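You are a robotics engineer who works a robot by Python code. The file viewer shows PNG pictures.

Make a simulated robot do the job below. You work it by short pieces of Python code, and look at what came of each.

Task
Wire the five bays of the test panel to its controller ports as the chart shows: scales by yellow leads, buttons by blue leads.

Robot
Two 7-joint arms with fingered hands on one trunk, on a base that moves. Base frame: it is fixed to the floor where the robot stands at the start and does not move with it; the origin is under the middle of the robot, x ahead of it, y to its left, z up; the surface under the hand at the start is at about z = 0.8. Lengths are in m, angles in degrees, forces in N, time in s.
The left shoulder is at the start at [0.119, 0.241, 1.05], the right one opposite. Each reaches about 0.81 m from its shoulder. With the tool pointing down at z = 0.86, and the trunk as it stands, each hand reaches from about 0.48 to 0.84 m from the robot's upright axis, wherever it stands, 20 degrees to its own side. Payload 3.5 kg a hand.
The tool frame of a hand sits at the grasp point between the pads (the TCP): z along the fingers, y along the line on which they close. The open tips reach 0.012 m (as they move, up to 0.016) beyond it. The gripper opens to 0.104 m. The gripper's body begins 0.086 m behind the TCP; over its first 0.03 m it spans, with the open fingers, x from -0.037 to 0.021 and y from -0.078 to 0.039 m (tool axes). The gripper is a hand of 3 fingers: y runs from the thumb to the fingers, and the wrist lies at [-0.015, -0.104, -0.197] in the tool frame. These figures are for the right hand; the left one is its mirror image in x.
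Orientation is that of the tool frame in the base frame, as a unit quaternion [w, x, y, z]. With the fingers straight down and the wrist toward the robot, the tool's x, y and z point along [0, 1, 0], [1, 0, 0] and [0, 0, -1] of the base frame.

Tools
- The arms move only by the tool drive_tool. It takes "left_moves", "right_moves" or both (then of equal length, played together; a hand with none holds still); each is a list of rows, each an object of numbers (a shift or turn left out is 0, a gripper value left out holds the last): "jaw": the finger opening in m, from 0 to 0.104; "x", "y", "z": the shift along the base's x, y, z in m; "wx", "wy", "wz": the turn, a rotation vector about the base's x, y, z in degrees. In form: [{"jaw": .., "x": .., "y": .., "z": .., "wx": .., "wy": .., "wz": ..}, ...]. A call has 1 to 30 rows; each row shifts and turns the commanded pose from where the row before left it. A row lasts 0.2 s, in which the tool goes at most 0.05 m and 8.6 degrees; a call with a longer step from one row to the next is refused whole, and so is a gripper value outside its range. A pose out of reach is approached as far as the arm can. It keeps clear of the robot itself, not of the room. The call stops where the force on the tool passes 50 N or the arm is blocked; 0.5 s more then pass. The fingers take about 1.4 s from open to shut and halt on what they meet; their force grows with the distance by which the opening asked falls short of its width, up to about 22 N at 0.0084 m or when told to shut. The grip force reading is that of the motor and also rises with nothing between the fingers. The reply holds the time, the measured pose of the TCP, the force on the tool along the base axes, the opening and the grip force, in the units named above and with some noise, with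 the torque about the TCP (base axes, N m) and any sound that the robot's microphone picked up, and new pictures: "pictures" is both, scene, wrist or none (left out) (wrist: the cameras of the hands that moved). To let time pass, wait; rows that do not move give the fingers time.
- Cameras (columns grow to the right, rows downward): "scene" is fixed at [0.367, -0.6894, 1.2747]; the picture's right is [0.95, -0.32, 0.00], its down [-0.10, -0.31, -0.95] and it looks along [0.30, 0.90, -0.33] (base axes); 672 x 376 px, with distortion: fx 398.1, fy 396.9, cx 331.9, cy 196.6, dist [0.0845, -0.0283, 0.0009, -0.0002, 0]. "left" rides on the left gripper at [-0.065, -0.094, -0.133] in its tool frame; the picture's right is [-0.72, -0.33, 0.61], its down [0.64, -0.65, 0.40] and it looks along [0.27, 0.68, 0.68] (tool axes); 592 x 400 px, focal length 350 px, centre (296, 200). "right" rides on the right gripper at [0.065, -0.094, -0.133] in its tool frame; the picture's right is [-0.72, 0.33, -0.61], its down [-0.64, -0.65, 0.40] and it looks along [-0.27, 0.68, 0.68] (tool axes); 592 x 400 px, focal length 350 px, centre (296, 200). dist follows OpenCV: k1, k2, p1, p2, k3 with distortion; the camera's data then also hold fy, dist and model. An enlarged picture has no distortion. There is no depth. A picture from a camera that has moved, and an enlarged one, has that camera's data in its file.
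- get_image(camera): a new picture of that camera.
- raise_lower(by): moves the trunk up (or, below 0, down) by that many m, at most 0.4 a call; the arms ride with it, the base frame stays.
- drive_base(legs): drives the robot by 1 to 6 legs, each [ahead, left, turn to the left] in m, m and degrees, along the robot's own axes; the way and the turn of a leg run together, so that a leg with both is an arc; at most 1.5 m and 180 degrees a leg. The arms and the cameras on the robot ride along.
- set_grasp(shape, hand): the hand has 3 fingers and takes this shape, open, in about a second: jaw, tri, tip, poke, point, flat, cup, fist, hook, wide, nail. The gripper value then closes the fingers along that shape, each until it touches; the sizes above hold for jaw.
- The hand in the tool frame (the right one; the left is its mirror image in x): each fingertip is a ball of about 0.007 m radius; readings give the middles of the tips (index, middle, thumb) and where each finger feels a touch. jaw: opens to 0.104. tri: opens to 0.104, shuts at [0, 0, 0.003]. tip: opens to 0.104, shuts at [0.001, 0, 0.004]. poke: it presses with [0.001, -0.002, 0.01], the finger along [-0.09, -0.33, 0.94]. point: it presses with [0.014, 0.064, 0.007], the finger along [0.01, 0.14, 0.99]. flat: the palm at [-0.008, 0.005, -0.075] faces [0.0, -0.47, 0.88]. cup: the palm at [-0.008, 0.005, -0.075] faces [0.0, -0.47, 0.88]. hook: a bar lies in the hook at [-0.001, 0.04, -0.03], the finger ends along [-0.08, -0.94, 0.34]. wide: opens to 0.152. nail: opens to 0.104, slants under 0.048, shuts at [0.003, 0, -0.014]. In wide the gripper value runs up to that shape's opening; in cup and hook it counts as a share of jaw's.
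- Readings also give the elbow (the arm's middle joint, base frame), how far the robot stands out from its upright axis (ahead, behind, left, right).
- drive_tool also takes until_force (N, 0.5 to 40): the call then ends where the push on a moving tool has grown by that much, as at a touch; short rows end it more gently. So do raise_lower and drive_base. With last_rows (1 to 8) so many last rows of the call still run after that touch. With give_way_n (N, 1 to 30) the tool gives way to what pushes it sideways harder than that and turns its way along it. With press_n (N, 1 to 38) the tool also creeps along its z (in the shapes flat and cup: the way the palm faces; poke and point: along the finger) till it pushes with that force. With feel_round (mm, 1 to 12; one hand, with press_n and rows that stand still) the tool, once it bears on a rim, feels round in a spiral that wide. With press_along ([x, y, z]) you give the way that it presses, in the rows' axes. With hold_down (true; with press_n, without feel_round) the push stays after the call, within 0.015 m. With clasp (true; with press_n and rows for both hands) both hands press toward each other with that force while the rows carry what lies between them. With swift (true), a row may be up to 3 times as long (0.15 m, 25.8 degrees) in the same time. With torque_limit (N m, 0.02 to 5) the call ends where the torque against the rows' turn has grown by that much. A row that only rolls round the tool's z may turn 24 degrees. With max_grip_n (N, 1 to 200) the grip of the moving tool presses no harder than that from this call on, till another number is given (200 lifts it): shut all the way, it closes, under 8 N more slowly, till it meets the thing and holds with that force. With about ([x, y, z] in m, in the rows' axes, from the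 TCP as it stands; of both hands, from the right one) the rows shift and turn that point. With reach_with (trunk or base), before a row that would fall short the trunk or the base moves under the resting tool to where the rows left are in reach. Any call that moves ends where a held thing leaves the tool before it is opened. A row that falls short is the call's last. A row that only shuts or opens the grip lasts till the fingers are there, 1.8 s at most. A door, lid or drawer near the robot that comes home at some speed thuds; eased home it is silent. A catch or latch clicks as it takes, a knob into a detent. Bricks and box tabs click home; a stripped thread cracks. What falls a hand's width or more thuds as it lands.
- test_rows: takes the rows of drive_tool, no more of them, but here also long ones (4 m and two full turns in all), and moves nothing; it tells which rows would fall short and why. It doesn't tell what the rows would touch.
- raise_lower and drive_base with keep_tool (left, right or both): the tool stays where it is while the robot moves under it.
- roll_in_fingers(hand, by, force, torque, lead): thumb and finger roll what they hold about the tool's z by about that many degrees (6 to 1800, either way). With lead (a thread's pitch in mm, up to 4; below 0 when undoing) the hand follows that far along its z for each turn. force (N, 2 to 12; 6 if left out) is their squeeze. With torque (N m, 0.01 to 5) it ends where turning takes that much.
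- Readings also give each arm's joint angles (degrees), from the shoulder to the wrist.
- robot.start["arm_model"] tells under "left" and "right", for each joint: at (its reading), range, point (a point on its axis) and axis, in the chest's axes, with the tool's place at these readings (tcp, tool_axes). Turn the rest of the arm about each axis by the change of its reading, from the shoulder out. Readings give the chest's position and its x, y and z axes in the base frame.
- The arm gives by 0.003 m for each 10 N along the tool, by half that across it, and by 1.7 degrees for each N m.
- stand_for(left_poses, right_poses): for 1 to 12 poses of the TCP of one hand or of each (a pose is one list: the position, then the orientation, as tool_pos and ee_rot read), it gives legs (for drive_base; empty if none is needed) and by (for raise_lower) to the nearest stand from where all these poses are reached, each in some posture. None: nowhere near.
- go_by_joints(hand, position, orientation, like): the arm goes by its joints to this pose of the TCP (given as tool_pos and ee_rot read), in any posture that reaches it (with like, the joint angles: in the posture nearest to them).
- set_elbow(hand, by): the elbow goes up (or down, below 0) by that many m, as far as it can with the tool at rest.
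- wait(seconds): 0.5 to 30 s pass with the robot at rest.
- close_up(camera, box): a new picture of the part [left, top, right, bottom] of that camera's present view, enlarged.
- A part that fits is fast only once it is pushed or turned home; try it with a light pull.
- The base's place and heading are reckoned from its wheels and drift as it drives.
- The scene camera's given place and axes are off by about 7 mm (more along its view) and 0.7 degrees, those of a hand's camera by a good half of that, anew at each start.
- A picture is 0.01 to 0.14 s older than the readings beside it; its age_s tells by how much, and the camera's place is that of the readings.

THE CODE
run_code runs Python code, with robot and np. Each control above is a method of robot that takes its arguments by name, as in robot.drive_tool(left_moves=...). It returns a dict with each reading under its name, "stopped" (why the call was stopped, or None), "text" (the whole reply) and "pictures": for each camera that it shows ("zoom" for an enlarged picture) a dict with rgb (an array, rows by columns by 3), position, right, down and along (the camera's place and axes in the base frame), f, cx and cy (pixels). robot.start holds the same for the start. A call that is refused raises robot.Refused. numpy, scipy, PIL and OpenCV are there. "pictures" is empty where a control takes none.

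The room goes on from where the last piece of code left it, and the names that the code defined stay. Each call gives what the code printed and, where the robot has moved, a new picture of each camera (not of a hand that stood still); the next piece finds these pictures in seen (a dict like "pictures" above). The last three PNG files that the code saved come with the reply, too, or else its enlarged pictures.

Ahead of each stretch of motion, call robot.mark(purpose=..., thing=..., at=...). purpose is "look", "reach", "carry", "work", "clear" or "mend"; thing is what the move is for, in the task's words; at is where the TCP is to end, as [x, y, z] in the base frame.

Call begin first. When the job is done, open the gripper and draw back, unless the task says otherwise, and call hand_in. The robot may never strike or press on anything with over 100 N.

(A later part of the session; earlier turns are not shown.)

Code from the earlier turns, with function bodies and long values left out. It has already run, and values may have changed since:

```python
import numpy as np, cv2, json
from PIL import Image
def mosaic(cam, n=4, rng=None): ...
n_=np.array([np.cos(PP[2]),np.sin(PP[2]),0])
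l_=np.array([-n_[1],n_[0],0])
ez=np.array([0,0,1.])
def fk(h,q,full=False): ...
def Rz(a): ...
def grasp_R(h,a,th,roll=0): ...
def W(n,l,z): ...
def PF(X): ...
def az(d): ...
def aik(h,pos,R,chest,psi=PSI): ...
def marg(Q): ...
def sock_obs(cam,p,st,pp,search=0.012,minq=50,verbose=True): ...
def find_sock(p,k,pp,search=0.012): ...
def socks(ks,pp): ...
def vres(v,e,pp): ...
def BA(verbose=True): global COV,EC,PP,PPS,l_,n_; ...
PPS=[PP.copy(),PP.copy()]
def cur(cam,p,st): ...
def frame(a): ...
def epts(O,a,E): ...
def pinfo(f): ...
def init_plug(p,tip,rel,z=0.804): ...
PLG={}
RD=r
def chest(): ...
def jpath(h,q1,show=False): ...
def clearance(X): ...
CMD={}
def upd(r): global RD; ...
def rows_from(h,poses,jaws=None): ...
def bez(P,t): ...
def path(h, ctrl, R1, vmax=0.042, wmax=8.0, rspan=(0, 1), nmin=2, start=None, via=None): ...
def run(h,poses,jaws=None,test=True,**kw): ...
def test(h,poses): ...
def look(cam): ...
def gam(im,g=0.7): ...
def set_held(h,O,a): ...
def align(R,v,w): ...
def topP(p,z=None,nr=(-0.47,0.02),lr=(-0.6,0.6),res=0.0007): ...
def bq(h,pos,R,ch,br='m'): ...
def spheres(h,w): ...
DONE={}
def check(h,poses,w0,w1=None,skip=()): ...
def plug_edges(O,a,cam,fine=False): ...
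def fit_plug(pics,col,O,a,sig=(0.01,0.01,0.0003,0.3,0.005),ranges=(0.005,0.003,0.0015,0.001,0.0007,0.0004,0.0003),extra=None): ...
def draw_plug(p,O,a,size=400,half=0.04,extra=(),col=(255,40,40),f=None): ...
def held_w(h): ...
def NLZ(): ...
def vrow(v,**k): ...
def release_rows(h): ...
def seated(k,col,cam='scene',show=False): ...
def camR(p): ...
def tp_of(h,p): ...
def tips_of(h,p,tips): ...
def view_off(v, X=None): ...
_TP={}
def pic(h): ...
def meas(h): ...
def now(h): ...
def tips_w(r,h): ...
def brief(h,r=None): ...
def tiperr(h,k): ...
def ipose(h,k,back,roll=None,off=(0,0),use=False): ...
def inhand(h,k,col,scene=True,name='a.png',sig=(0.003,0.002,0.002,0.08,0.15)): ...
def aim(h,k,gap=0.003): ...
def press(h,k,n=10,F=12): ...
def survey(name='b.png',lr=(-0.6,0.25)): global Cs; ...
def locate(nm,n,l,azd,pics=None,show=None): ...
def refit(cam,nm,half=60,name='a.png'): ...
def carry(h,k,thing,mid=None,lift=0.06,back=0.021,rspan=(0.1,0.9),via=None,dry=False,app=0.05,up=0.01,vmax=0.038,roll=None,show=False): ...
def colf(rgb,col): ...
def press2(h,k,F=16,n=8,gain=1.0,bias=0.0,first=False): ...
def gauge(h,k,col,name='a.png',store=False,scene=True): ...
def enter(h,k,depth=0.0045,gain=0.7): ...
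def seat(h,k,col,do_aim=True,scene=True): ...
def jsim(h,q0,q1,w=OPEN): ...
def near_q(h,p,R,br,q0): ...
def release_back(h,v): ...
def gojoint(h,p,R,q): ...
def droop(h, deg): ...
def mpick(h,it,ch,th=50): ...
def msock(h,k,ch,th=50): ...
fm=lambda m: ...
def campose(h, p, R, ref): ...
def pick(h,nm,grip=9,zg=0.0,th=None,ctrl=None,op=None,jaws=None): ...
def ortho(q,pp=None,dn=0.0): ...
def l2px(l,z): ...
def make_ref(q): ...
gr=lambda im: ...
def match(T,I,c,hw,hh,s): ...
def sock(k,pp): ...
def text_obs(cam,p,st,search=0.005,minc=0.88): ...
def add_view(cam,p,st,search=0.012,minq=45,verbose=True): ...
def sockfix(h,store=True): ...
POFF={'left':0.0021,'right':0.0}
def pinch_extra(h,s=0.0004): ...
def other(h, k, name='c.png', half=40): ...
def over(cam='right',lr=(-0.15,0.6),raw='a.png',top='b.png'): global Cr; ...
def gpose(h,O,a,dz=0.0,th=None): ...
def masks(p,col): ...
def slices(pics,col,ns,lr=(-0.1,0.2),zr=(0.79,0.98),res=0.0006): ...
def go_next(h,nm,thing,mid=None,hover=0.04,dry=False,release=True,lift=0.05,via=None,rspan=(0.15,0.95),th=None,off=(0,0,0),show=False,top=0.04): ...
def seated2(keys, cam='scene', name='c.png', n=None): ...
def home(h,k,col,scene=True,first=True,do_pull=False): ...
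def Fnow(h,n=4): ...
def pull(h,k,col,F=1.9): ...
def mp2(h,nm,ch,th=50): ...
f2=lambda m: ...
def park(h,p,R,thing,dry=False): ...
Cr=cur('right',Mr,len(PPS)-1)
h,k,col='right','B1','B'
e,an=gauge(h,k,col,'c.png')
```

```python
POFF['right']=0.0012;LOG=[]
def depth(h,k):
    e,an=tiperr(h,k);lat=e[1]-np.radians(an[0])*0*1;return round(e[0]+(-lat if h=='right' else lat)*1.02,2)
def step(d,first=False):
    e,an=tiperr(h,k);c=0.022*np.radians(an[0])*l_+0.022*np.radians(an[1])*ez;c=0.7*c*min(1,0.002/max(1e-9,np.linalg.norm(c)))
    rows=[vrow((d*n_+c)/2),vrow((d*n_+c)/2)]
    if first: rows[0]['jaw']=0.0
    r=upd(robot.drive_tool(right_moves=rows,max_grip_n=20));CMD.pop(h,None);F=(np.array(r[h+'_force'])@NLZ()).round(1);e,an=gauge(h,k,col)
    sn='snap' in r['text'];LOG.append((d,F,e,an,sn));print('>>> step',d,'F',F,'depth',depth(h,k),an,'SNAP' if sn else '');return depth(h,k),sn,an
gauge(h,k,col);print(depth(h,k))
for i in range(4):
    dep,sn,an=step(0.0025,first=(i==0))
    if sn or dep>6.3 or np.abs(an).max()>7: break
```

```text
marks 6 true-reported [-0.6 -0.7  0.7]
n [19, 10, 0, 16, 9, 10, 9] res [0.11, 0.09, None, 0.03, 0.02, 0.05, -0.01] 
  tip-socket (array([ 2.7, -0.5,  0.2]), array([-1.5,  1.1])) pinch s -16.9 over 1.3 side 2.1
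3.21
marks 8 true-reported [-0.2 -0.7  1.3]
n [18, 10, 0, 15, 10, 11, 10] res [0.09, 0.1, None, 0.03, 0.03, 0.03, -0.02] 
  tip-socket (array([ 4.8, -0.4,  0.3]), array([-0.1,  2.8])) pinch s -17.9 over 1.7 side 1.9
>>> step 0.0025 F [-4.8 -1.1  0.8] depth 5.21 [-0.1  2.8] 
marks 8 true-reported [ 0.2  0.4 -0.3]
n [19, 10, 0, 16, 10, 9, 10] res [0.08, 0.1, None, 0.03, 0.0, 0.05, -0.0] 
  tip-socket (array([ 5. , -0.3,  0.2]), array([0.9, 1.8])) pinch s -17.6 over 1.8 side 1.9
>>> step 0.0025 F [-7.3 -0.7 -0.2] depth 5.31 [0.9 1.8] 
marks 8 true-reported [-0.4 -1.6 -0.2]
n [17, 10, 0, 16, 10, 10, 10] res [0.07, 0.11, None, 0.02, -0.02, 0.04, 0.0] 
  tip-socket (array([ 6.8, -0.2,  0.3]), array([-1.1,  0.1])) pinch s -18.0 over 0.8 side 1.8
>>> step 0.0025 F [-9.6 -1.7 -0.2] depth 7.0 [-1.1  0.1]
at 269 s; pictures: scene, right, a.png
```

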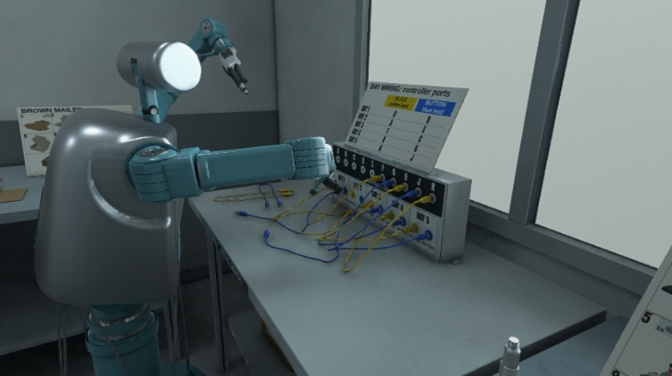

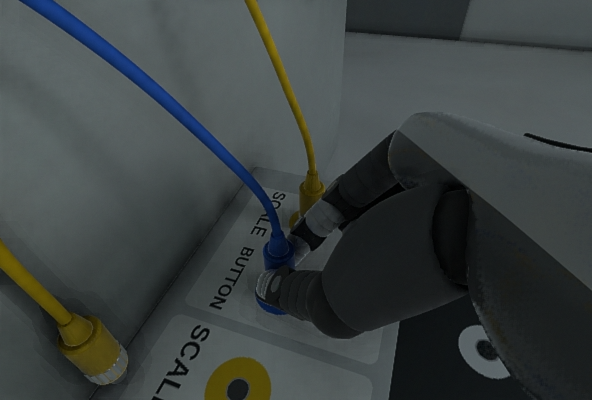

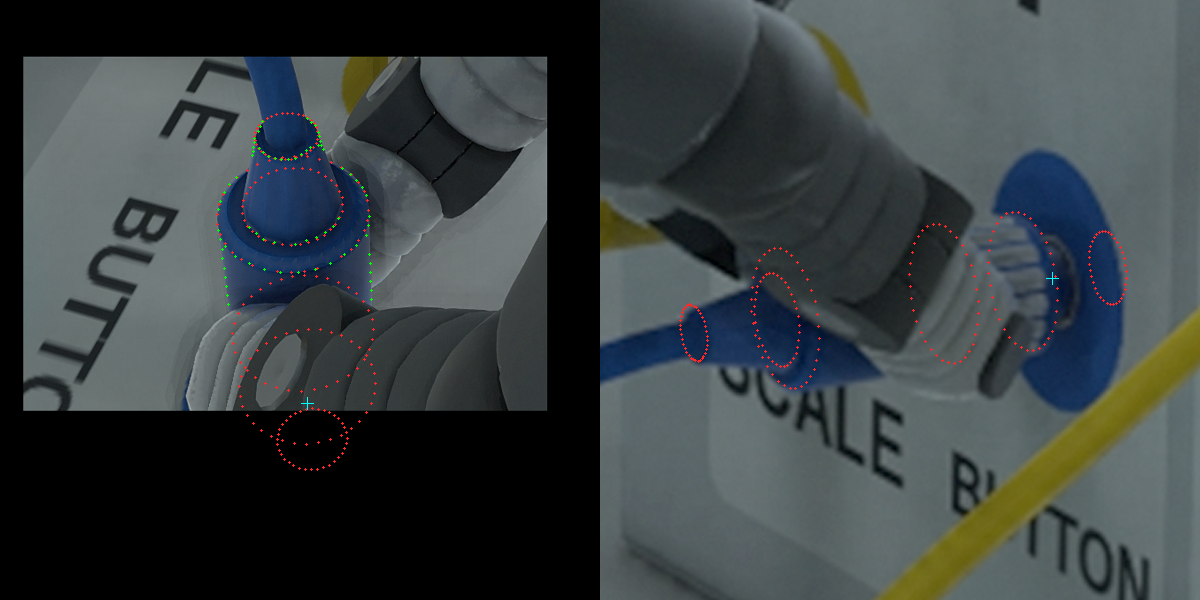

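```python
for i in range(7):
    dep,sn,an=step(0.001)
    if sn or dep>10.2 or np.abs(an).max()>7: break
```

```text
marks 7 true-reported [-0.4 -1.4 -0.2]
n [18, 10, 0, 16, 10, 10, 11] res [0.09, 0.09, None, 0.01, 0.01, 0.03, -0.01] 
  tip-socket (array([ 6.7, -0.4,  0.4]), array([-1.3,  1. ])) pinch s -16.4 over 0.9 side 2.0
>>> step 0.001 F [-10.4   0.5   1.3] depth 7.11 [-1.3  1. ] 
marks 8 true-reported [ 0.8  0.3 -0.9]
n [17, 10, 0, 16, 11, 11, 10] res [0.07, 0.08, None, 0.02, 0.03, 0.01, 0.01] 
  tip-socket (array([ 8.1, -0.4,  0.3]), array([-1.1,  0.4])) pinch s -16.4 over 1.0 side 2.0
>>> step 0.001 F [-9.3  0.1  0. ] depth 8.51 [-1.1  0.4] 
marks 8 true-reported [ 0.6 -0.2 -1.1]
n [16, 10, 0, 16, 10, 10, 10] res [0.07, 0.11, None, 0.01, 0.01, 0.03, -0.02] 
  tip-socket (array([ 9.4, -0.5,  0.4]), array([-1. , -0.3])) pinch s -16.4 over 1.0 side 2.0
>>> step 0.001 F [-9.  -0.1 -0.7] depth 9.91 [-1.  -0.3] SNAP
at 271 s; pictures: scene, a.png
```

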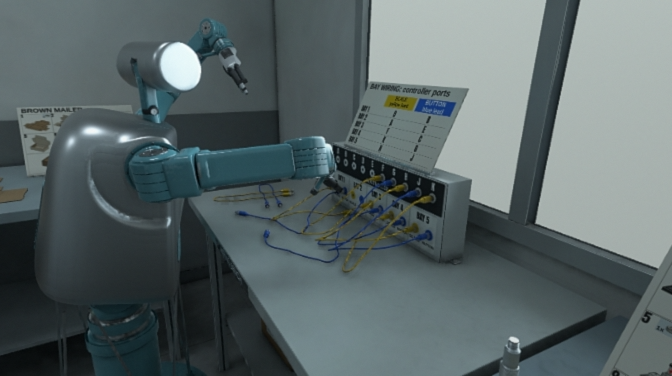

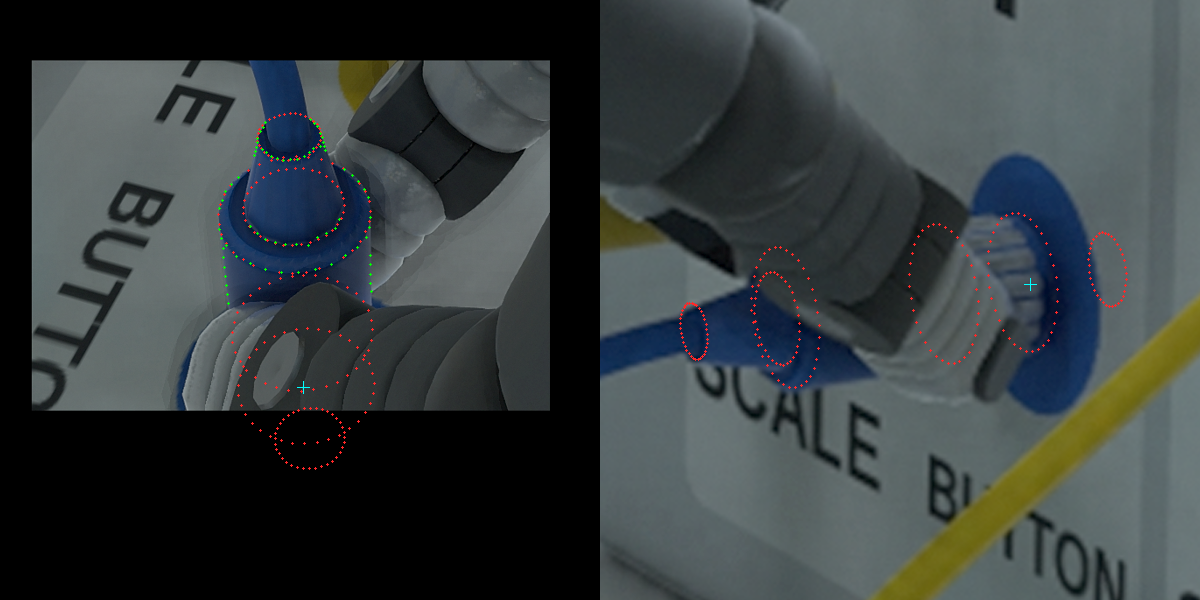

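```python
dep,sn,an=step(0.0022)
e,an=pull(h,k,col);print(depth(h,k));DONE['B1']='Bc1'
```

```text
marks 7 true-reported [-0.6  0.4 -0.4]
n [16, 10, 0, 16, 10, 9, 10] res [0.08, 0.08, None, 0.03, 0.02, 0.04, -0.0] 
  tip-socket (array([10.7, -0.3,  0.1]), array([-1.2, -1. ])) pinch s -16.7 over 1.7 side 1.9
>>> step 0.0022 F [-10.2   0.9  -0.1] depth 11.01 [-1.2 -1. ] 
pull: back 5.6 mm, mean force [-2.2  2.4 -0.9] []
marks 7 true-reported [-0.6 -0.2 -0.2]
n [15, 10, 0, 16, 9, 10, 9] res [0.09, 0.09, None, 0.02, 0.03, 0.04, -0.01] 
  tip-socket (array([10.5, -0.5,  0.3]), array([-0.3, -0.7])) pinch s -17.3 over 1.4 side 2.0
11.01
at 273 s; pictures: scene, a.png
```

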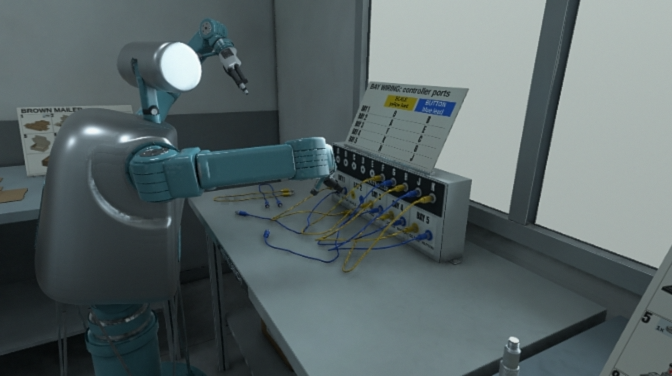

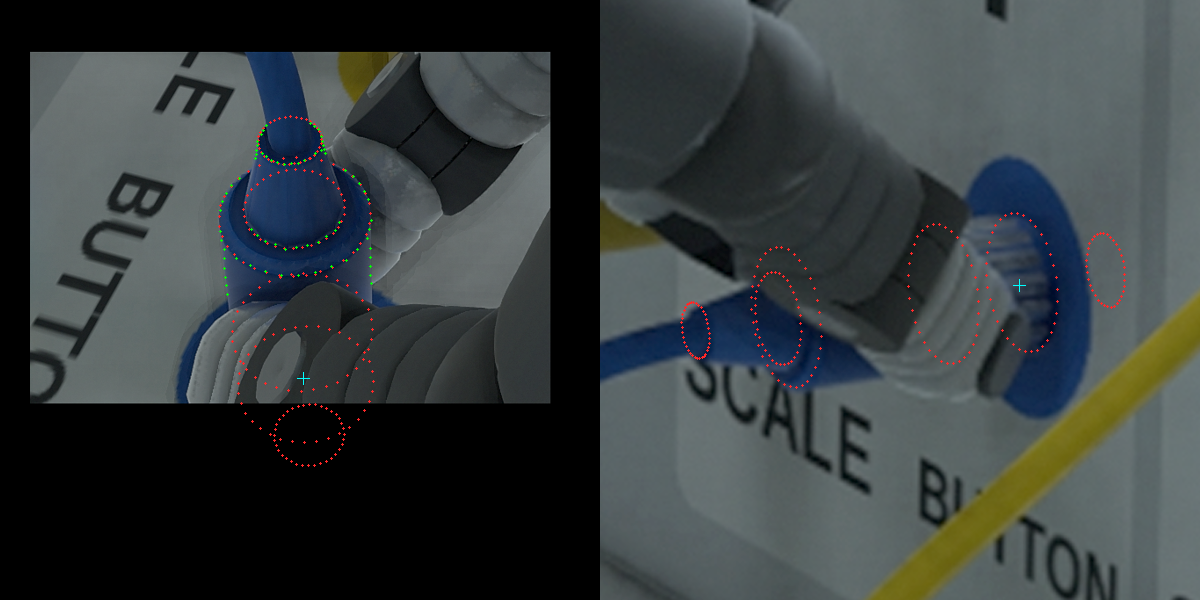

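```python
r=upd(robot.drive_tool(right_moves=[vrow(-0.0016*n_+0.0003*l_),vrow(-0.001*n_+0.0002*l_),dict(),dict()]));print((np.array(r['right_mean force'])@NLZ()).round(1));_TP.clear();gauge(h,k,col);print(depth(h,k))
p=W(-0.26,-0.07,1.17);R=grasp_R('right',az(8),25);print(bq('right',p,R,chest()))
r=park('right',p,R,'blue plug in bay 1 button')
seated2(['B1','S1','F','B3'],'scene','c.png');over('right');add_view('right',mosaic('right',3),len(PPS)-1,search=0.006)
```

```text
[ 2.1  1.9 -2.6]
marks 7 true-reported [-0.  -0.6  0.7]
n [13, 10, 0, 16, 9, 11, 11] res [0.09, 0.11, None, 0.04, 0.05, 0.02, -0.02] 
  tip-socket (array([10.4, -0.5,  0.3]), array([ 0.8, -0.6])) pinch s -17.3 over 1.4 side 2.0
10.91
(23, [143, 62, -75, 96, 133, -91, -53], [-0.46, -0.31, 1.15], 65)
14 min clear panel/table/body-table/plugs [ 40.  98. 135.  31.] every row is in reach
0.0288 None None
t 278.6 stopped None | PF [-0.262  -0.0711  1.1703] F [ 0.5 -0.2 -0.2] w 0.0288 g 0.0 q [148, 63, -82, 97, 135, -89, -54] rd-pic [-0.9  2.9  1.7] err [-2.  -1.1  0.3] 0.4
[-0.4746 -0.3127  1.1639] ['stands out: [0.469, 0.24, 0.556, 0.562]']
B1 [0.4 0.1 0.1] 53 | cam [0.1 0.5 0.1] 50
S1 [-0.1  0.  -0. ] 53 | cam [0.  0.5 0.1] 50
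F [-1.2 -0.1 -0. ] 59 | cam [0.2 0.5 0.1] 50
B3 [-1.  -0.  -0.1] 61 | cam [0.1 0.5 0.1] 50
right A(0.1,-1.0|68) B(0.0,-1.0|62) E(-0.2,-1.1|72) S1(0.4,-1.5|46) B1(0.2,-1.5|52) S2(0.2,-1.5|72) B2(0.1,-1.5|72) S3(-0.1,-1.6|55) B3(-0.4,-1.6|49)
 text 25 [-0.  -1.4]
at 279 s; pictures: scene, right, c.png, a.png, b.png
```

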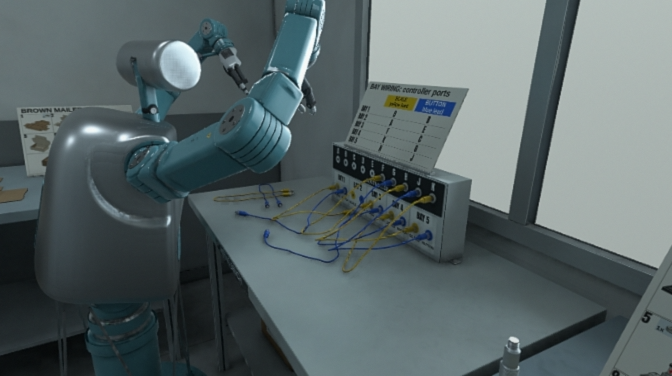

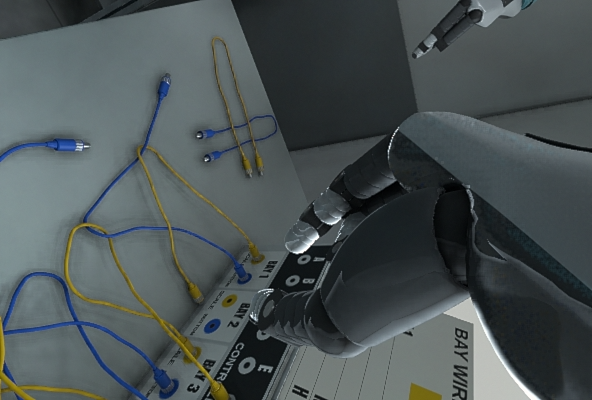

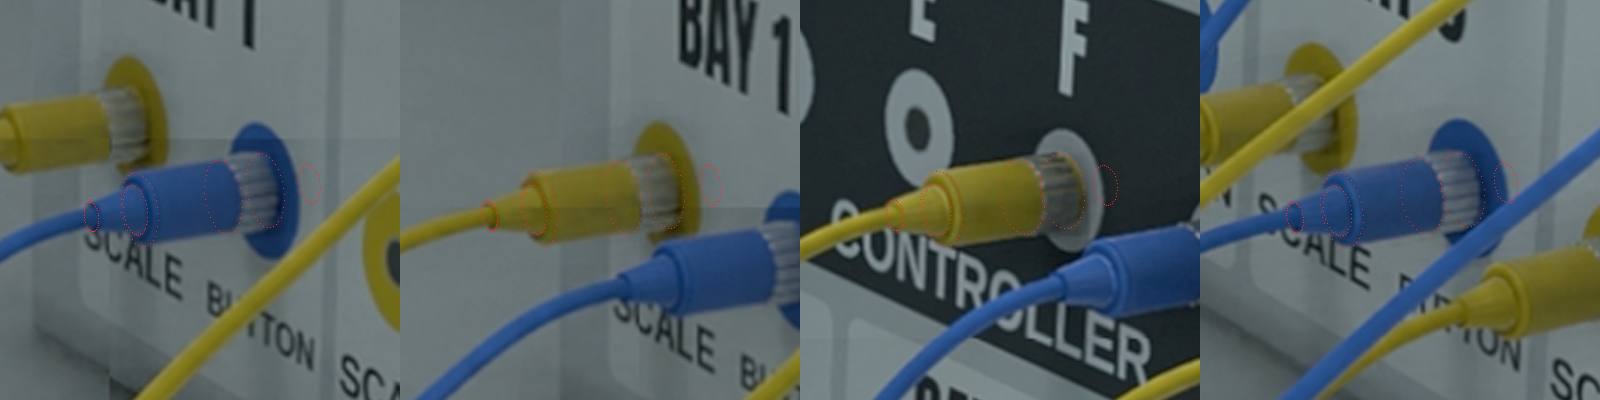

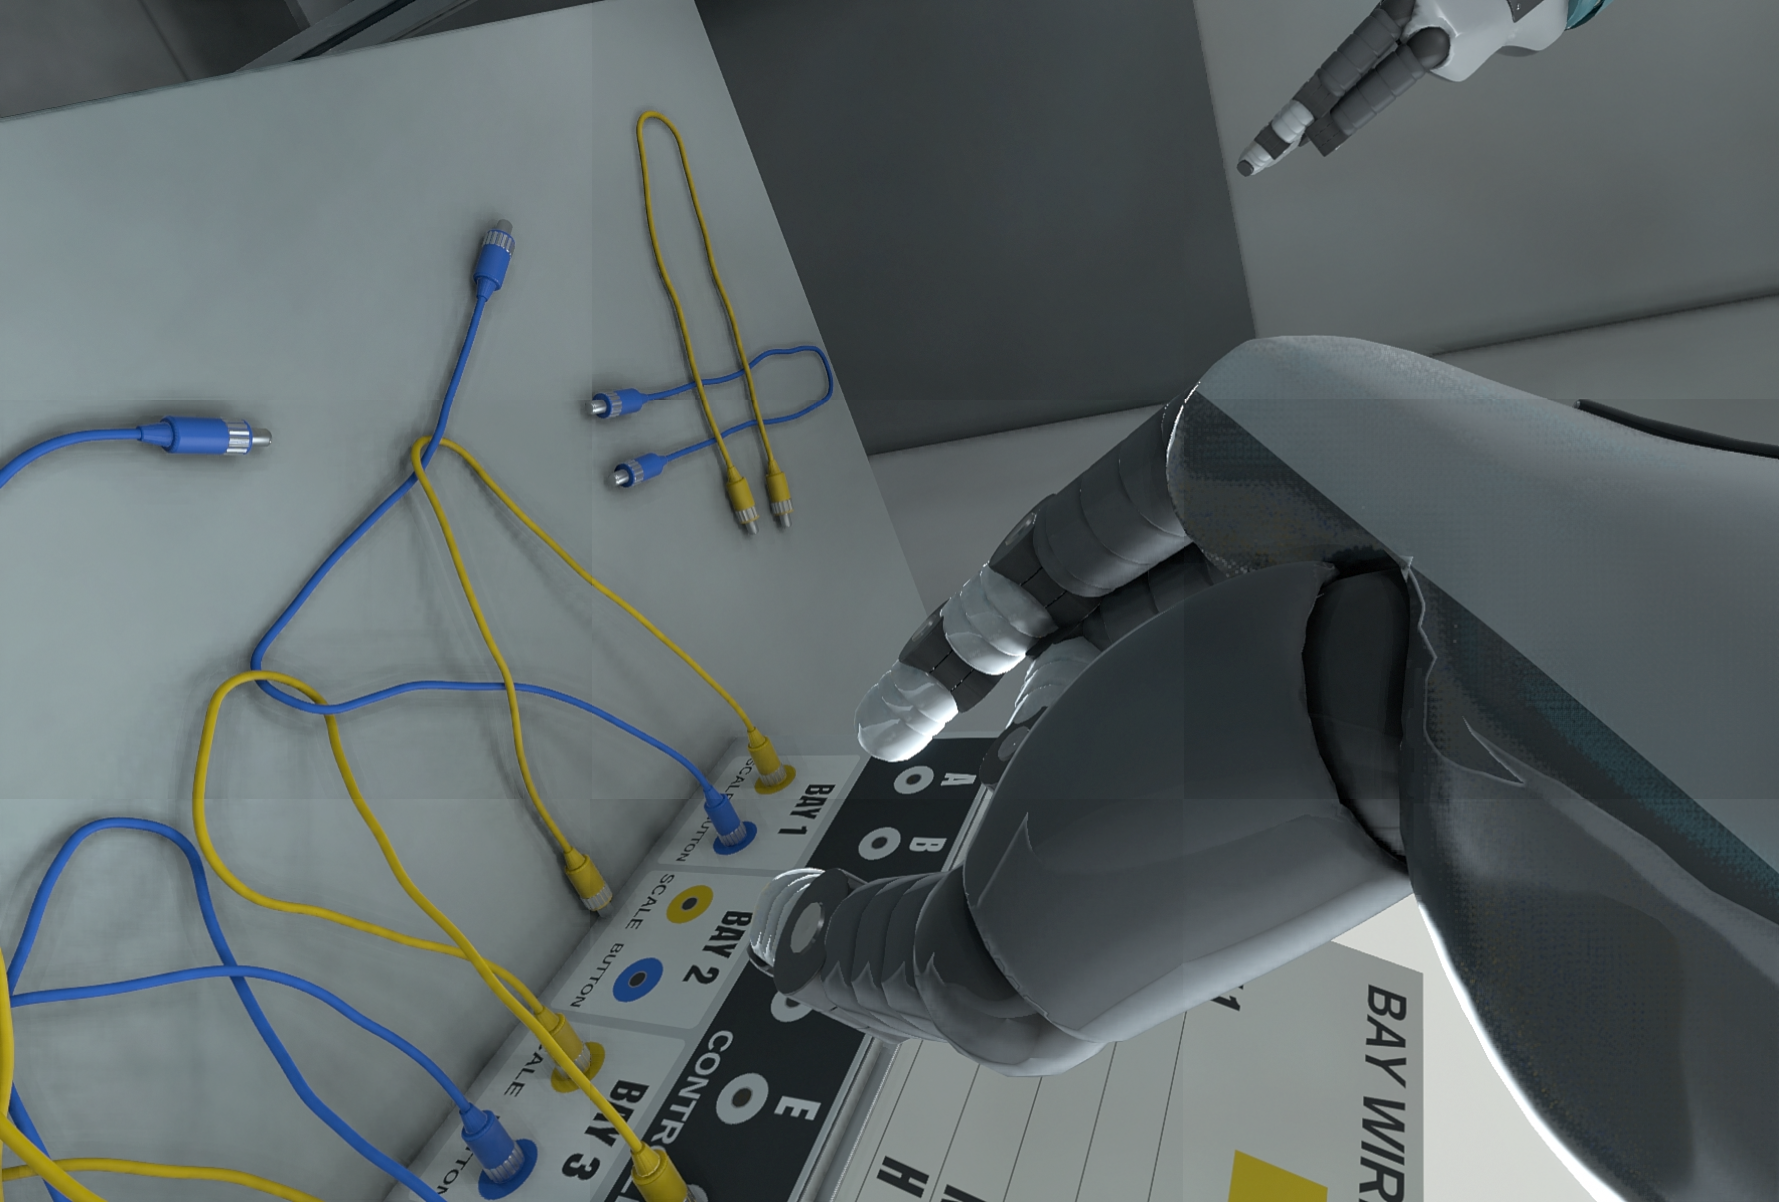

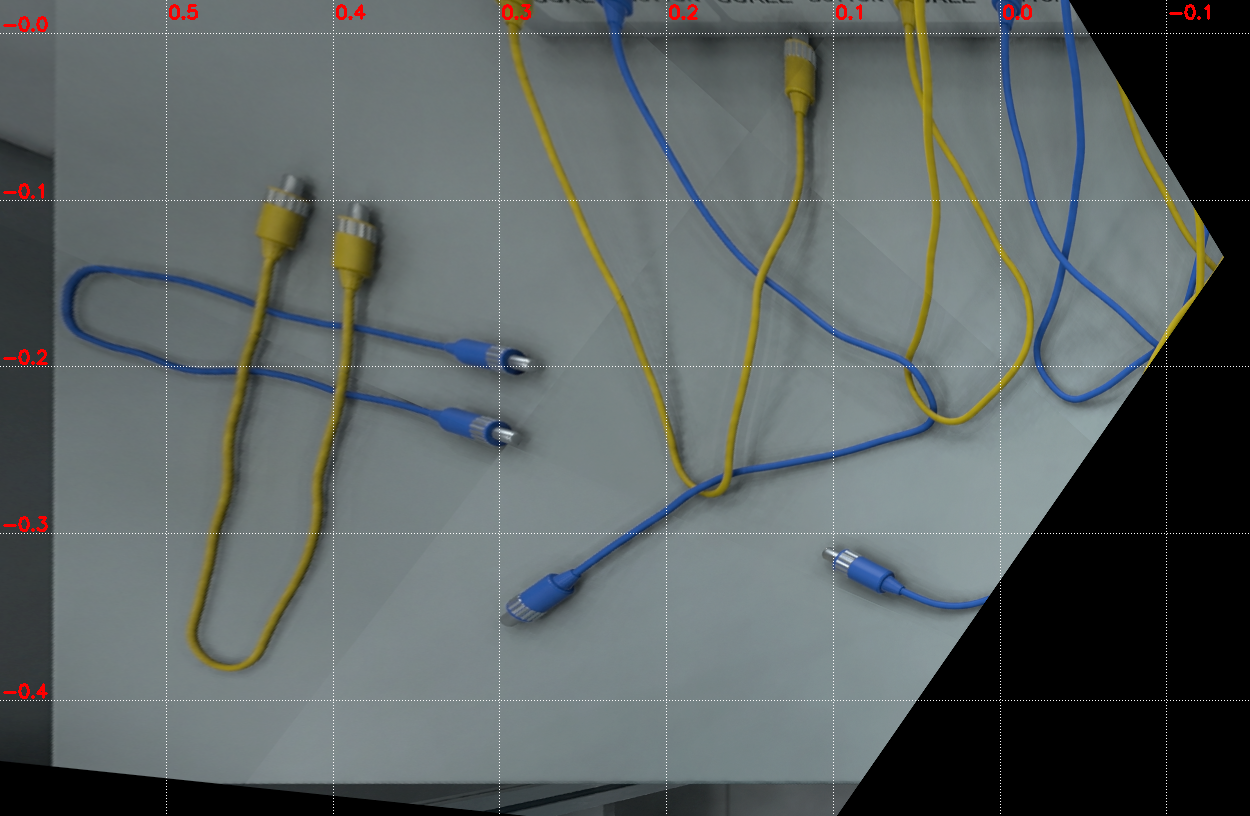

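```python
BA(False);over('right',raw=None);Cl=cur('left',mosaic('left',3),len(PPS)-1)
ims=[locate('Be1',-0.193,0.305,-100,pics=[Cr,Cl]),locate('Be2',-0.235,0.314,-106,pics=[Cr,Cl])];Image.fromarray(np.hstack(ims)).save('c.png')
h='left';q0=np.array(RD['left_joint angles']);print(q0)
for nm in('Be1','Be2'):
  f=PLG[nm]
  for dz in(0,0.04,0.07,0.12):
    p,R=gpose(h,f['O'],f['a'],dz);b=bq(h,p,R,chest(),'p');print(nm,dz,b,bq(h,p,R,chest(),'m')[:2])
    if dz>0.05:
        s,T=jsim(h,q0,b[1]);print('   ',s);
        if dz==0.07 and nm=='Be1': print(PF(T)[::2].round(2))
```

```text
Be1 O [-0.1991  0.2877  0.8045] az -102.1 pitch 0.0 n [26, 14, 19, 12, 0, 0, 0] res [-0.09, -0.35, 0.01, 0.02, None, None, None] sd [0.2 0.2 0.2 0.7 0.2]
Be2 O [-0.2417  0.297   0.8044] az -106.3 pitch 0.0 n [37, 14, 19, 12, 0, 0, 0] res [-0.05, -0.23, 0.02, 0.01, None, None, None] sd [0.2 0.1 0.2 0.6 0.2]
[150.3  60.9 -84.2  94.7 135.8 -88.7 -54.1]
Be1 0 (15, [111, 22, -128, 56, -15, 99, -12], [-0.3, 0.51, 1.06], 125) (1, [109, 23, -123, 56, 161, -100, 171])
Be1 0.04 (14, [116, 23, -129, 59, -13, 101, -9], [-0.31, 0.52, 1.08], 125) (2, [94, 28, -79, 59, 134, -112, -168])
Be1 0.07 (12, [122, 22, -134, 60, -7, 102, -10], [-0.31, 0.52, 1.11], 130) (3, [100, 29, -84, 60, 140, -111, -168])
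    dev 0.327 minz 0.880 elbow minz 1.11 min clear panel/table/body-table/plugs [ 46.  72. 100.  93.]
[[-0.26  0.43  1.18]
 [-0.15  0.42  1.19]
 [-0.06  0.42  1.2 ]
 [ 0.01  0.42  1.21]
 [ 0.05  0.4   1.23]
 [ 0.06  0.36  1.23]
 [ 0.05  0.3   1.2 ]
 [ 0.01  0.25  1.13]
 [-0.05  0.22  1.04]
 [-0.13  0.24  0.95]
 [-0.19  0.31  0.88]]
Be1 0.12 (9, [128, 22, -134, 61, -5, 106, -6], [-0.32, 0.52, 1.14], 130) (4, [111, 30, -96, 61, 151, -111, -168])
    dev 0.324 minz 0.931 elbow minz 1.14 min clear panel/table/body-table/plugs [ 82. 122. 152. 129.]
Be2 0 (19, [113, 29, -125, 70, -21, 95, -9], [-0.32, 0.55, 1.07], 119) (3, [84, 33, -72, 70, 127, -111, -168])
Be2 0.04 (17, [118, 30, -125, 73, -19, 97, -7], [-0.32, 0.55, 1.09], 119) (4, [92, 35, -78, 73, 135, -110, -166])
Be2 0.07 (16, [122, 31, -125, 74, -16, 99, -5], [-0.32, 0.55, 1.11], 119) (5, [98, 36, -84, 74, 141, -109, -165])
    dev 0.304 minz 0.884 elbow minz 1.11 min clear panel/table/body-table/plugs [ 87.  76. 102. 127.]
Be2 0.12 (13, [130, 29, -131, 75, -10, 102, -5], [-0.33, 0.55, 1.15], 125) (5, [108, 36, -90, 75, 149, -110, -164])
    dev 0.301 minz 0.925 elbow minz 1.15 min clear panel/table/body-table/plugs [111. 117. 144. 157.]
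at 279 s; pictures: b.png, c.png
```

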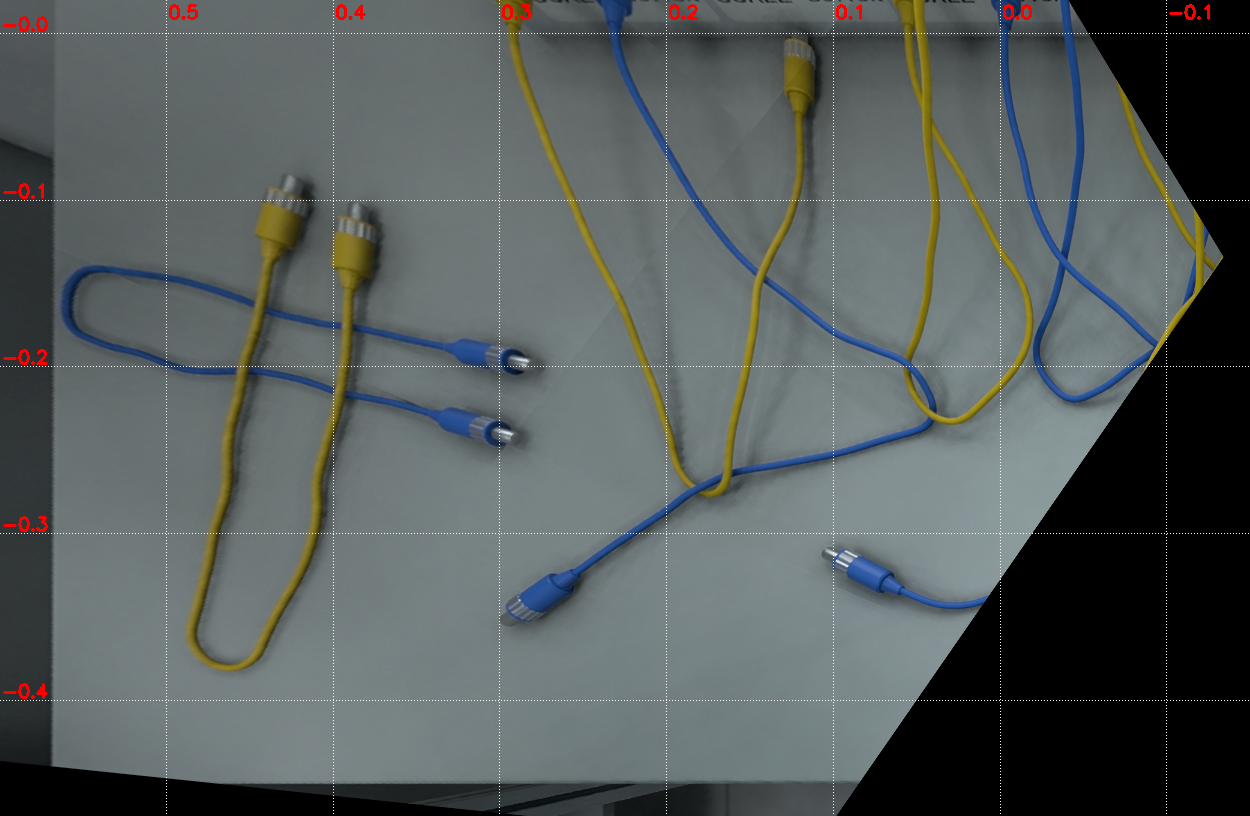

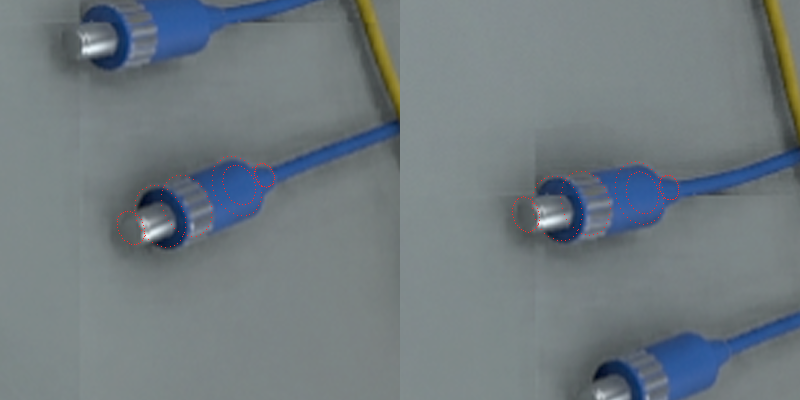

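```python
def find_mid(h,q0,p_end,R_end,box,ths,azs,br='p',N=1500,seed=0,minq6=25):
    rng=np.random.default_rng(seed);ch=chest();cp,cR=ch;p0,R0_=meas(h);out=[];qe=np.array(bq(h,p_end,R_end,ch,br)[1])
    for i in range(N):
        P_=[rng.uniform(*b) for b in box];th=rng.uniform(*ths);a=rng.uniform(*azs);p=W(*P_);R=grasp_R(h,az(a),th)
        A=aik(h,p,R,ch)
        if A is None: continue
        Q=A[br];ok=(marg(Q)>15)&(A['el'][:,2]>0.97)&(np.abs(Q[:,5])>minq6)
        if not ok.any(): continue
        cost=np.linalg.norm(Q-q0,axis=1)+np.linalg.norm(Q-qe,axis=1);cost[~ok]=1e9;j=cost.argmin();q=Q[j]
        T=np.array([cR@fk(h,q0+(q-q0)*t,True)[0]+cp for t in np.linspace(0,1,9)]);L=np.linalg.norm(np.diff(T,axis=0),axis=1).sum()+np.linalg.norm(p-p_end)
        out.append((L+cost[j]/1000,L,np.round(P_,3),round(th),round(a),q.round().astype(int)))
    out.sort(key=lambda x:x[0]);return out
h='left';f=PLG['Be1'];pe,Re=gpose(h,f['O'],f['a'],0.04)
o=find_mid(h,q0,pe,Re,[(-0.3,-0.12),(0.25,0.48),(0.93,1.15)],(30,75),(-95,0))
for x in o[:6]: print(round(x[0],2),round(x[1],2),*x[2:],jsim(h,q0,x[5])[0])
```

```text
0.91 0.63 [-0.145  0.253  0.973] 74 -40 [ 137   51 -131  112   28   27  -14] dev 0.182 minz 0.980 elbow minz 1.14 min clear panel/table/body-table/plugs [ 69. 131. 131. 133.]
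0.93 0.65 [-0.141  0.32   0.941] 71 -40 [ 131   60 -129  107    8   36    0] dev 0.216 minz 0.937 elbow minz 1.11 min clear panel/table/body-table/plugs [ 75.  99.  99. 131.]
0.95 0.65 [-0.179  0.335  0.94 ] 73 -45 [ 128   68 -124  111    1   42    1] dev 0.227 minz 0.946 elbow minz 1.09 min clear panel/table/body-table/plugs [109.  98.  98. 166.]
0.95 0.64 [-0.136  0.347  0.935] 67 -31 [ 130   66 -125  112   -6   26   17] dev 0.212 minz 0.931 elbow minz 1.09 min clear panel/table/body-table/plugs [ 95. 104. 104. 135.]
0.95 0.67 [-0.163  0.265  0.984] 72 -44 [ 136   55 -127  112   11   31    3] dev 0.203 minz 0.981 elbow minz 1.13 min clear panel/table/body-table/plugs [ 89. 141. 141. 145.]
0.97 0.64 [-0.22   0.332  0.946] 69 -36 [ 137   77 -129  129  -17   25   24] dev 0.210 minz 0.943 elbow minz 1.08 min clear panel/table/body-table/plugs [139. 111. 111. 190.]
at 279 s; pictures: none, as the robot has not moved
```

```python
for nm in('Be1','Be2'):
  f=PLG[nm]
  for th in(50,46,42,38): print(nm,th,[bq(h,*gpose(h,f['O'],f['a'],dz,th),chest(),'m')[:2] for dz in(0,0.04)])
for nm in('Be1','Be2'):
  f=PLG[nm]
  for th in(50,45):
    ps=go_next(h,nm,'x',mid=[W(-0.22,0.36,1.02)],release=False,dry=True,rspan=(0,0.9),th=th);print(nm,th,test(h,ps+[gpose(h,f['O'],f['a'],0,th)])[:600])
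```

```text
Be1 50 [(1, [109, 23, -123, 56, 161, -100, 171]), (2, [94, 28, -79, 59, 134, -112, -168])]
Be1 46 [(2, [91, 27, -79, 58, 128, -111, -170]), (4, [97, 28, -84, 61, 135, -110, -167])]
Be1 42 [(4, [92, 26, -79, 60, 126, -110, -166]), (6, [101, 28, -90, 62, 137, -108, -166])]
Be1 38 [(6, [95, 26, -85, 61, 128, -108, -164]), (7, [105, 27, -96, 63, 138, -106, -165])]
Be2 50 [(3, [84, 33, -72, 70, 127, -111, -168]), (4, [92, 35, -78, 73, 135, -110, -166])]
Be2 46 [(5, [88, 33, -78, 72, 128, -109, -166]), (7, [96, 35, -84, 75, 136, -108, -165])]
Be2 42 [(7, [93, 33, -84, 74, 130, -106, -165]), (8, [101, 34, -90, 76, 137, -106, -164])]
Be2 38 [(8, [94, 33, -85, 75, 128, -106, -161]), (9, [102, 34, -90, 77, 135, -106, -160])]
17 min clear panel/table/body-table/plugs [ 99.  40.  68. 119.] every row is in reach
Be1 50 every row is in reach
left fingertips at the last pose, as now bent (base frame): [[0.595, 0.617, 0.808], [0.619, 0.65, 0.847], [0.636, 0.617, 0.808]]
17 min clear panel/table/body-table/plugs [ 89.  40.  82. 118.] every row is in reach
Be1 45 every row is in reach
left fingertips at the last pose, as now bent (base frame): [[0.595, 0.617, 0.807], [0.619, 0.646, 0.849], [0.636, 0.617, 0.808]]
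17 min clear panel/table/body-table/plugs [114.  40.  68. 155.] every row is in reach
Be2 50 every row is in reach
left fingertips at the last pose, as now bent (base frame): [[0.553, 0.62, 0.808], [0.579, 0.65, 0.847], [0.594, 0.616, 0.808]]
17 min clear panel/table/body-table/plugs [106.  40.  82. 155.] every row is in reach
Be2 45 every row is in reach
left fingertips at the last pose, as now bent (base frame): [[0.553, 0.62, 0.807], [0.579, 0.647, 0.849], [0.594, 0.616, 0.808]]
at 279 s; pictures: scene
```

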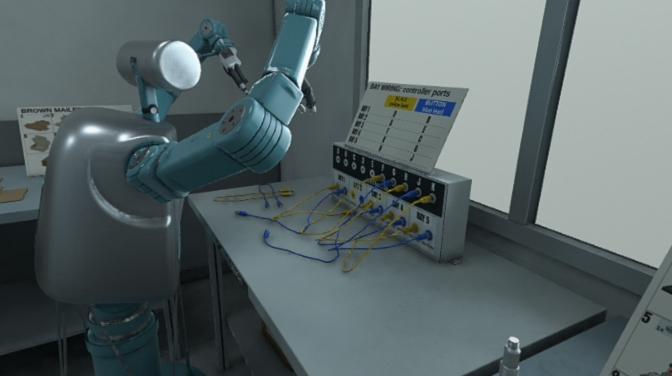

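```python
r=go_next(h,'Be1','blue lead for bay 2 button',mid=[W(-0.22,0.36,1.02)],release=False,rspan=(0,0.9),th=47)
print(PF(RD['left_elbow']));refit(h,'Be1');f=PLG['Be1'];print(test(h,[gpose(h,f['O'],f['a'],0,47)]))
```

```text
17 min clear panel/table/body-table/plugs [ 93.  40.  76. 119.] every row is in reach
t 282.5 stopped None | PF [-0.1929  0.307   0.849 ] F [0.1 0.3 0.1] w 0.0265 g 0.2 q [98, 28, -87, 60, 138, -109, -169] rd-pic [-1.  -1.1  1. ] err [ 0.4 -1.   0.4] 0.2
[-0.3139  0.5387  1.0157]
Be1 O [-0.201   0.2873  0.8047] az -101.7 pitch 0.5 n [23, 8, 9, 15, 11, 11, 11] res [0.05, 0.03, 0.01, -0.02, -0.13, 0.01, 0.04] sd [0.5 0.3 0.3 0.3 0.3] moved [-1.9 -0.5 -0.3]
every row is in reach
left fingertips at the last pose, as now bent (base frame): [[0.593, 0.617, 0.807], [0.616, 0.648, 0.848], [0.634, 0.617, 0.808]]
at 283 s; pictures: scene, left, a.png
```

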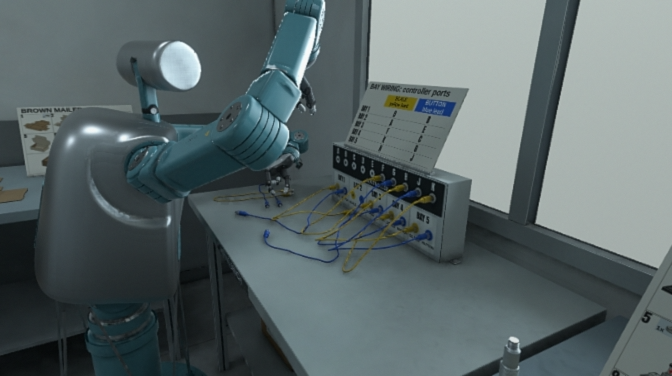

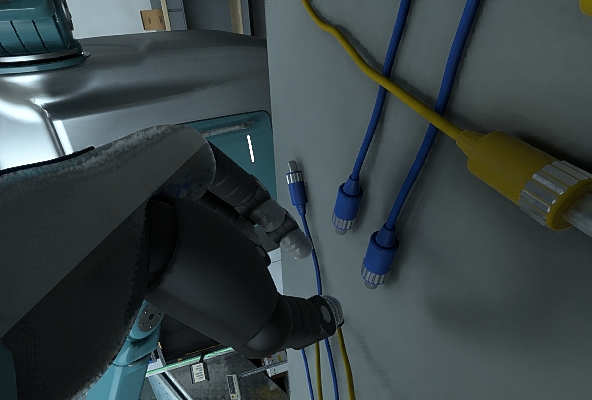

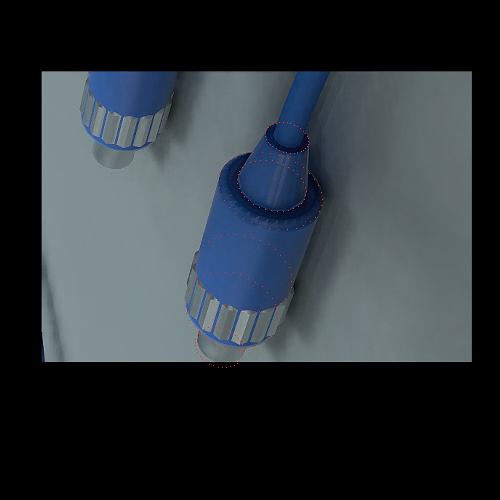

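```python
pick('left','Be1',th=47,op=0.0225);print(PF(RD['left_elbow']))
```

```text
t 283.8 stopped None | PF [-0.1958  0.308   0.8108] F [0.7 0.8 2. ] w 0.022 g 0.1 q [96, 29, -90, 60, 136, -106, -172] rd-pic [-1.9 -0.2  0. ] err [-0.5  0.5  2.7] 0.2
   > left_touch: [[-0.0036, 0.0203, 0.0122], -, [-0.0027, -0.0221, 0.0118]]
short of aim [ 0.5 -0.5 -2.7]
t 285.1 stopped None | PF [-0.1961  0.3077  0.8099] F [-3.   0.4  7.3] w 0.0086 g 9.1 q [96, 28, -90, 60, 136, -106, -172] rd-pic [-1.1 -0.3  1.7] 
   > left_touch: [[-0.0017, 0.013, 0.0098], -, [0.0005, -0.0067, 0.0026]]
[[0.0007, 0.0149, 0.0049], [0.0088, -0.0042, -0.0476], [-0.0009, -0.0111, 0.0033]]
O [-0.2033  0.2882  0.8052] az -99.5 pitch 0.3 n [13, 8, 0, 12, 9, 11, 10] res [0.02, 0.09, None, 0.0, -0.02, 0.02, -0.02] sd [0.5 0.4 0.2 0.6 0.3] 
 pinch s -17.5 over 1.9 side -1.8
[-0.3134  0.541   0.9988]
at 285 s; pictures: scene, left, a.png
```

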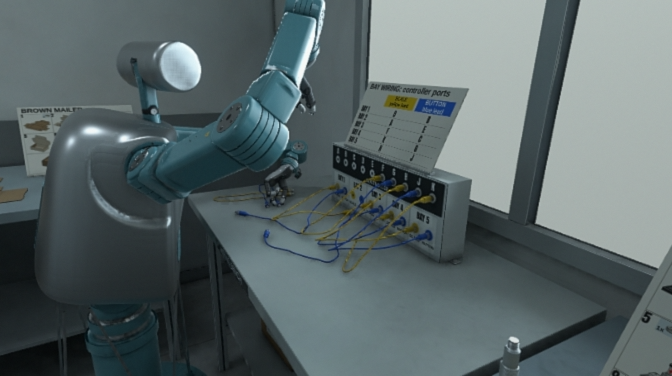

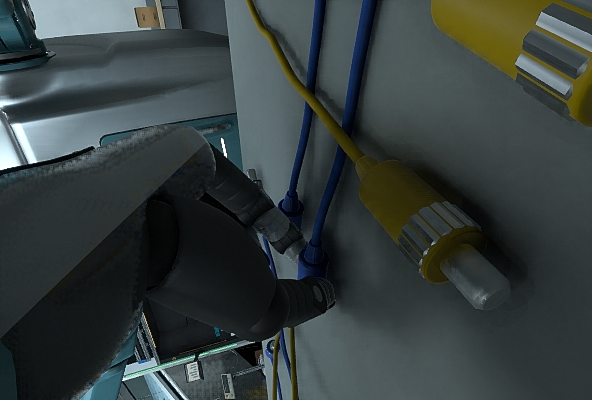

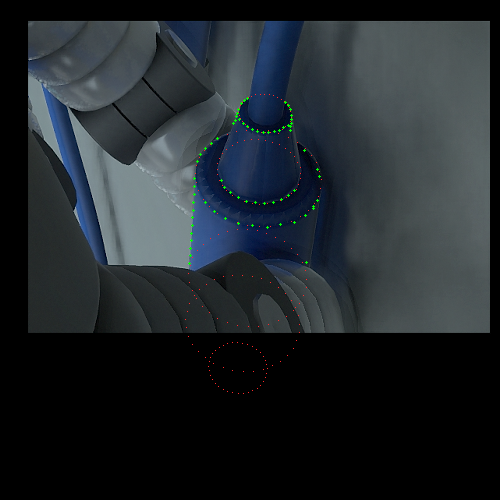

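```python
h='left';droop(h,3)
r=carry(h,'B2','blue lead to bay 2 button',lift=0.05,mid=[W(-0.21,0.22,0.875),W(-0.18,0.09,0.915)],app=0.05,up=0.012,rspan=(0.1,0.85),show=True)
_TP.clear();gauge(h,'B2','B',store=True);print(PF(RD['left_elbow']));over('right',raw='c.png')
```

```text
18 min clear panel/table/body-table/plugs [31. 35. 71. 17.] every row is in reach
[[-0.197  0.304  0.826]
 [-0.197  0.288  0.843]
 [-0.197  0.271  0.853]
 [-0.196  0.254  0.86 ]
 [-0.194  0.237  0.866]
 [-0.191  0.221  0.872]
 [-0.187  0.204  0.876]
 [-0.182  0.188  0.879]
 [-0.175  0.173  0.882]
 [-0.168  0.158  0.884]
 [-0.159  0.143  0.886]
 [-0.149  0.129  0.886]
 [-0.137  0.117  0.886]
 [-0.123  0.105  0.884]
 [-0.106  0.095  0.881]
 [-0.084  0.087  0.875]
 [-0.054  0.082  0.866]
 [-0.041  0.082  0.863]]
t 289.4 stopped None | PF [-0.0416  0.0822  0.8596] F [0.1 0.8 0.4] w 0.0085 g 4.5 q [114, 7, -108, 78, 65, -26, -14] rd-pic [-0.6 -1.3  0.6] err [-0.4  0.3 -3.4] 0.2
   > left_touch: [[0.0001, 0.0074, 0.004], -, [-0.0011, -0.0071, 0.0031]]
[[-0.001, 0.0121, 0.0052], [0.0096, -0.0029, -0.0582], [-0.0003, -0.0128, 0.0032]]
marks 14 true-reported [ 0.3 -0.4  0.2]
n [14, 10, 0, 15, 9, 10, 11] res [0.06, 0.08, None, -0.01, -0.17, 0.05, -0.0] 
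  tip-socket (array([-11.6,   0.3,  -0.3]), array([-3.2,  7.4])) pinch s -16.9 over 2.1 side -2.1
[-0.2874  0.4301  1.083 ]
at 289 s; pictures: scene, left, a.png, c.png, b.png
```

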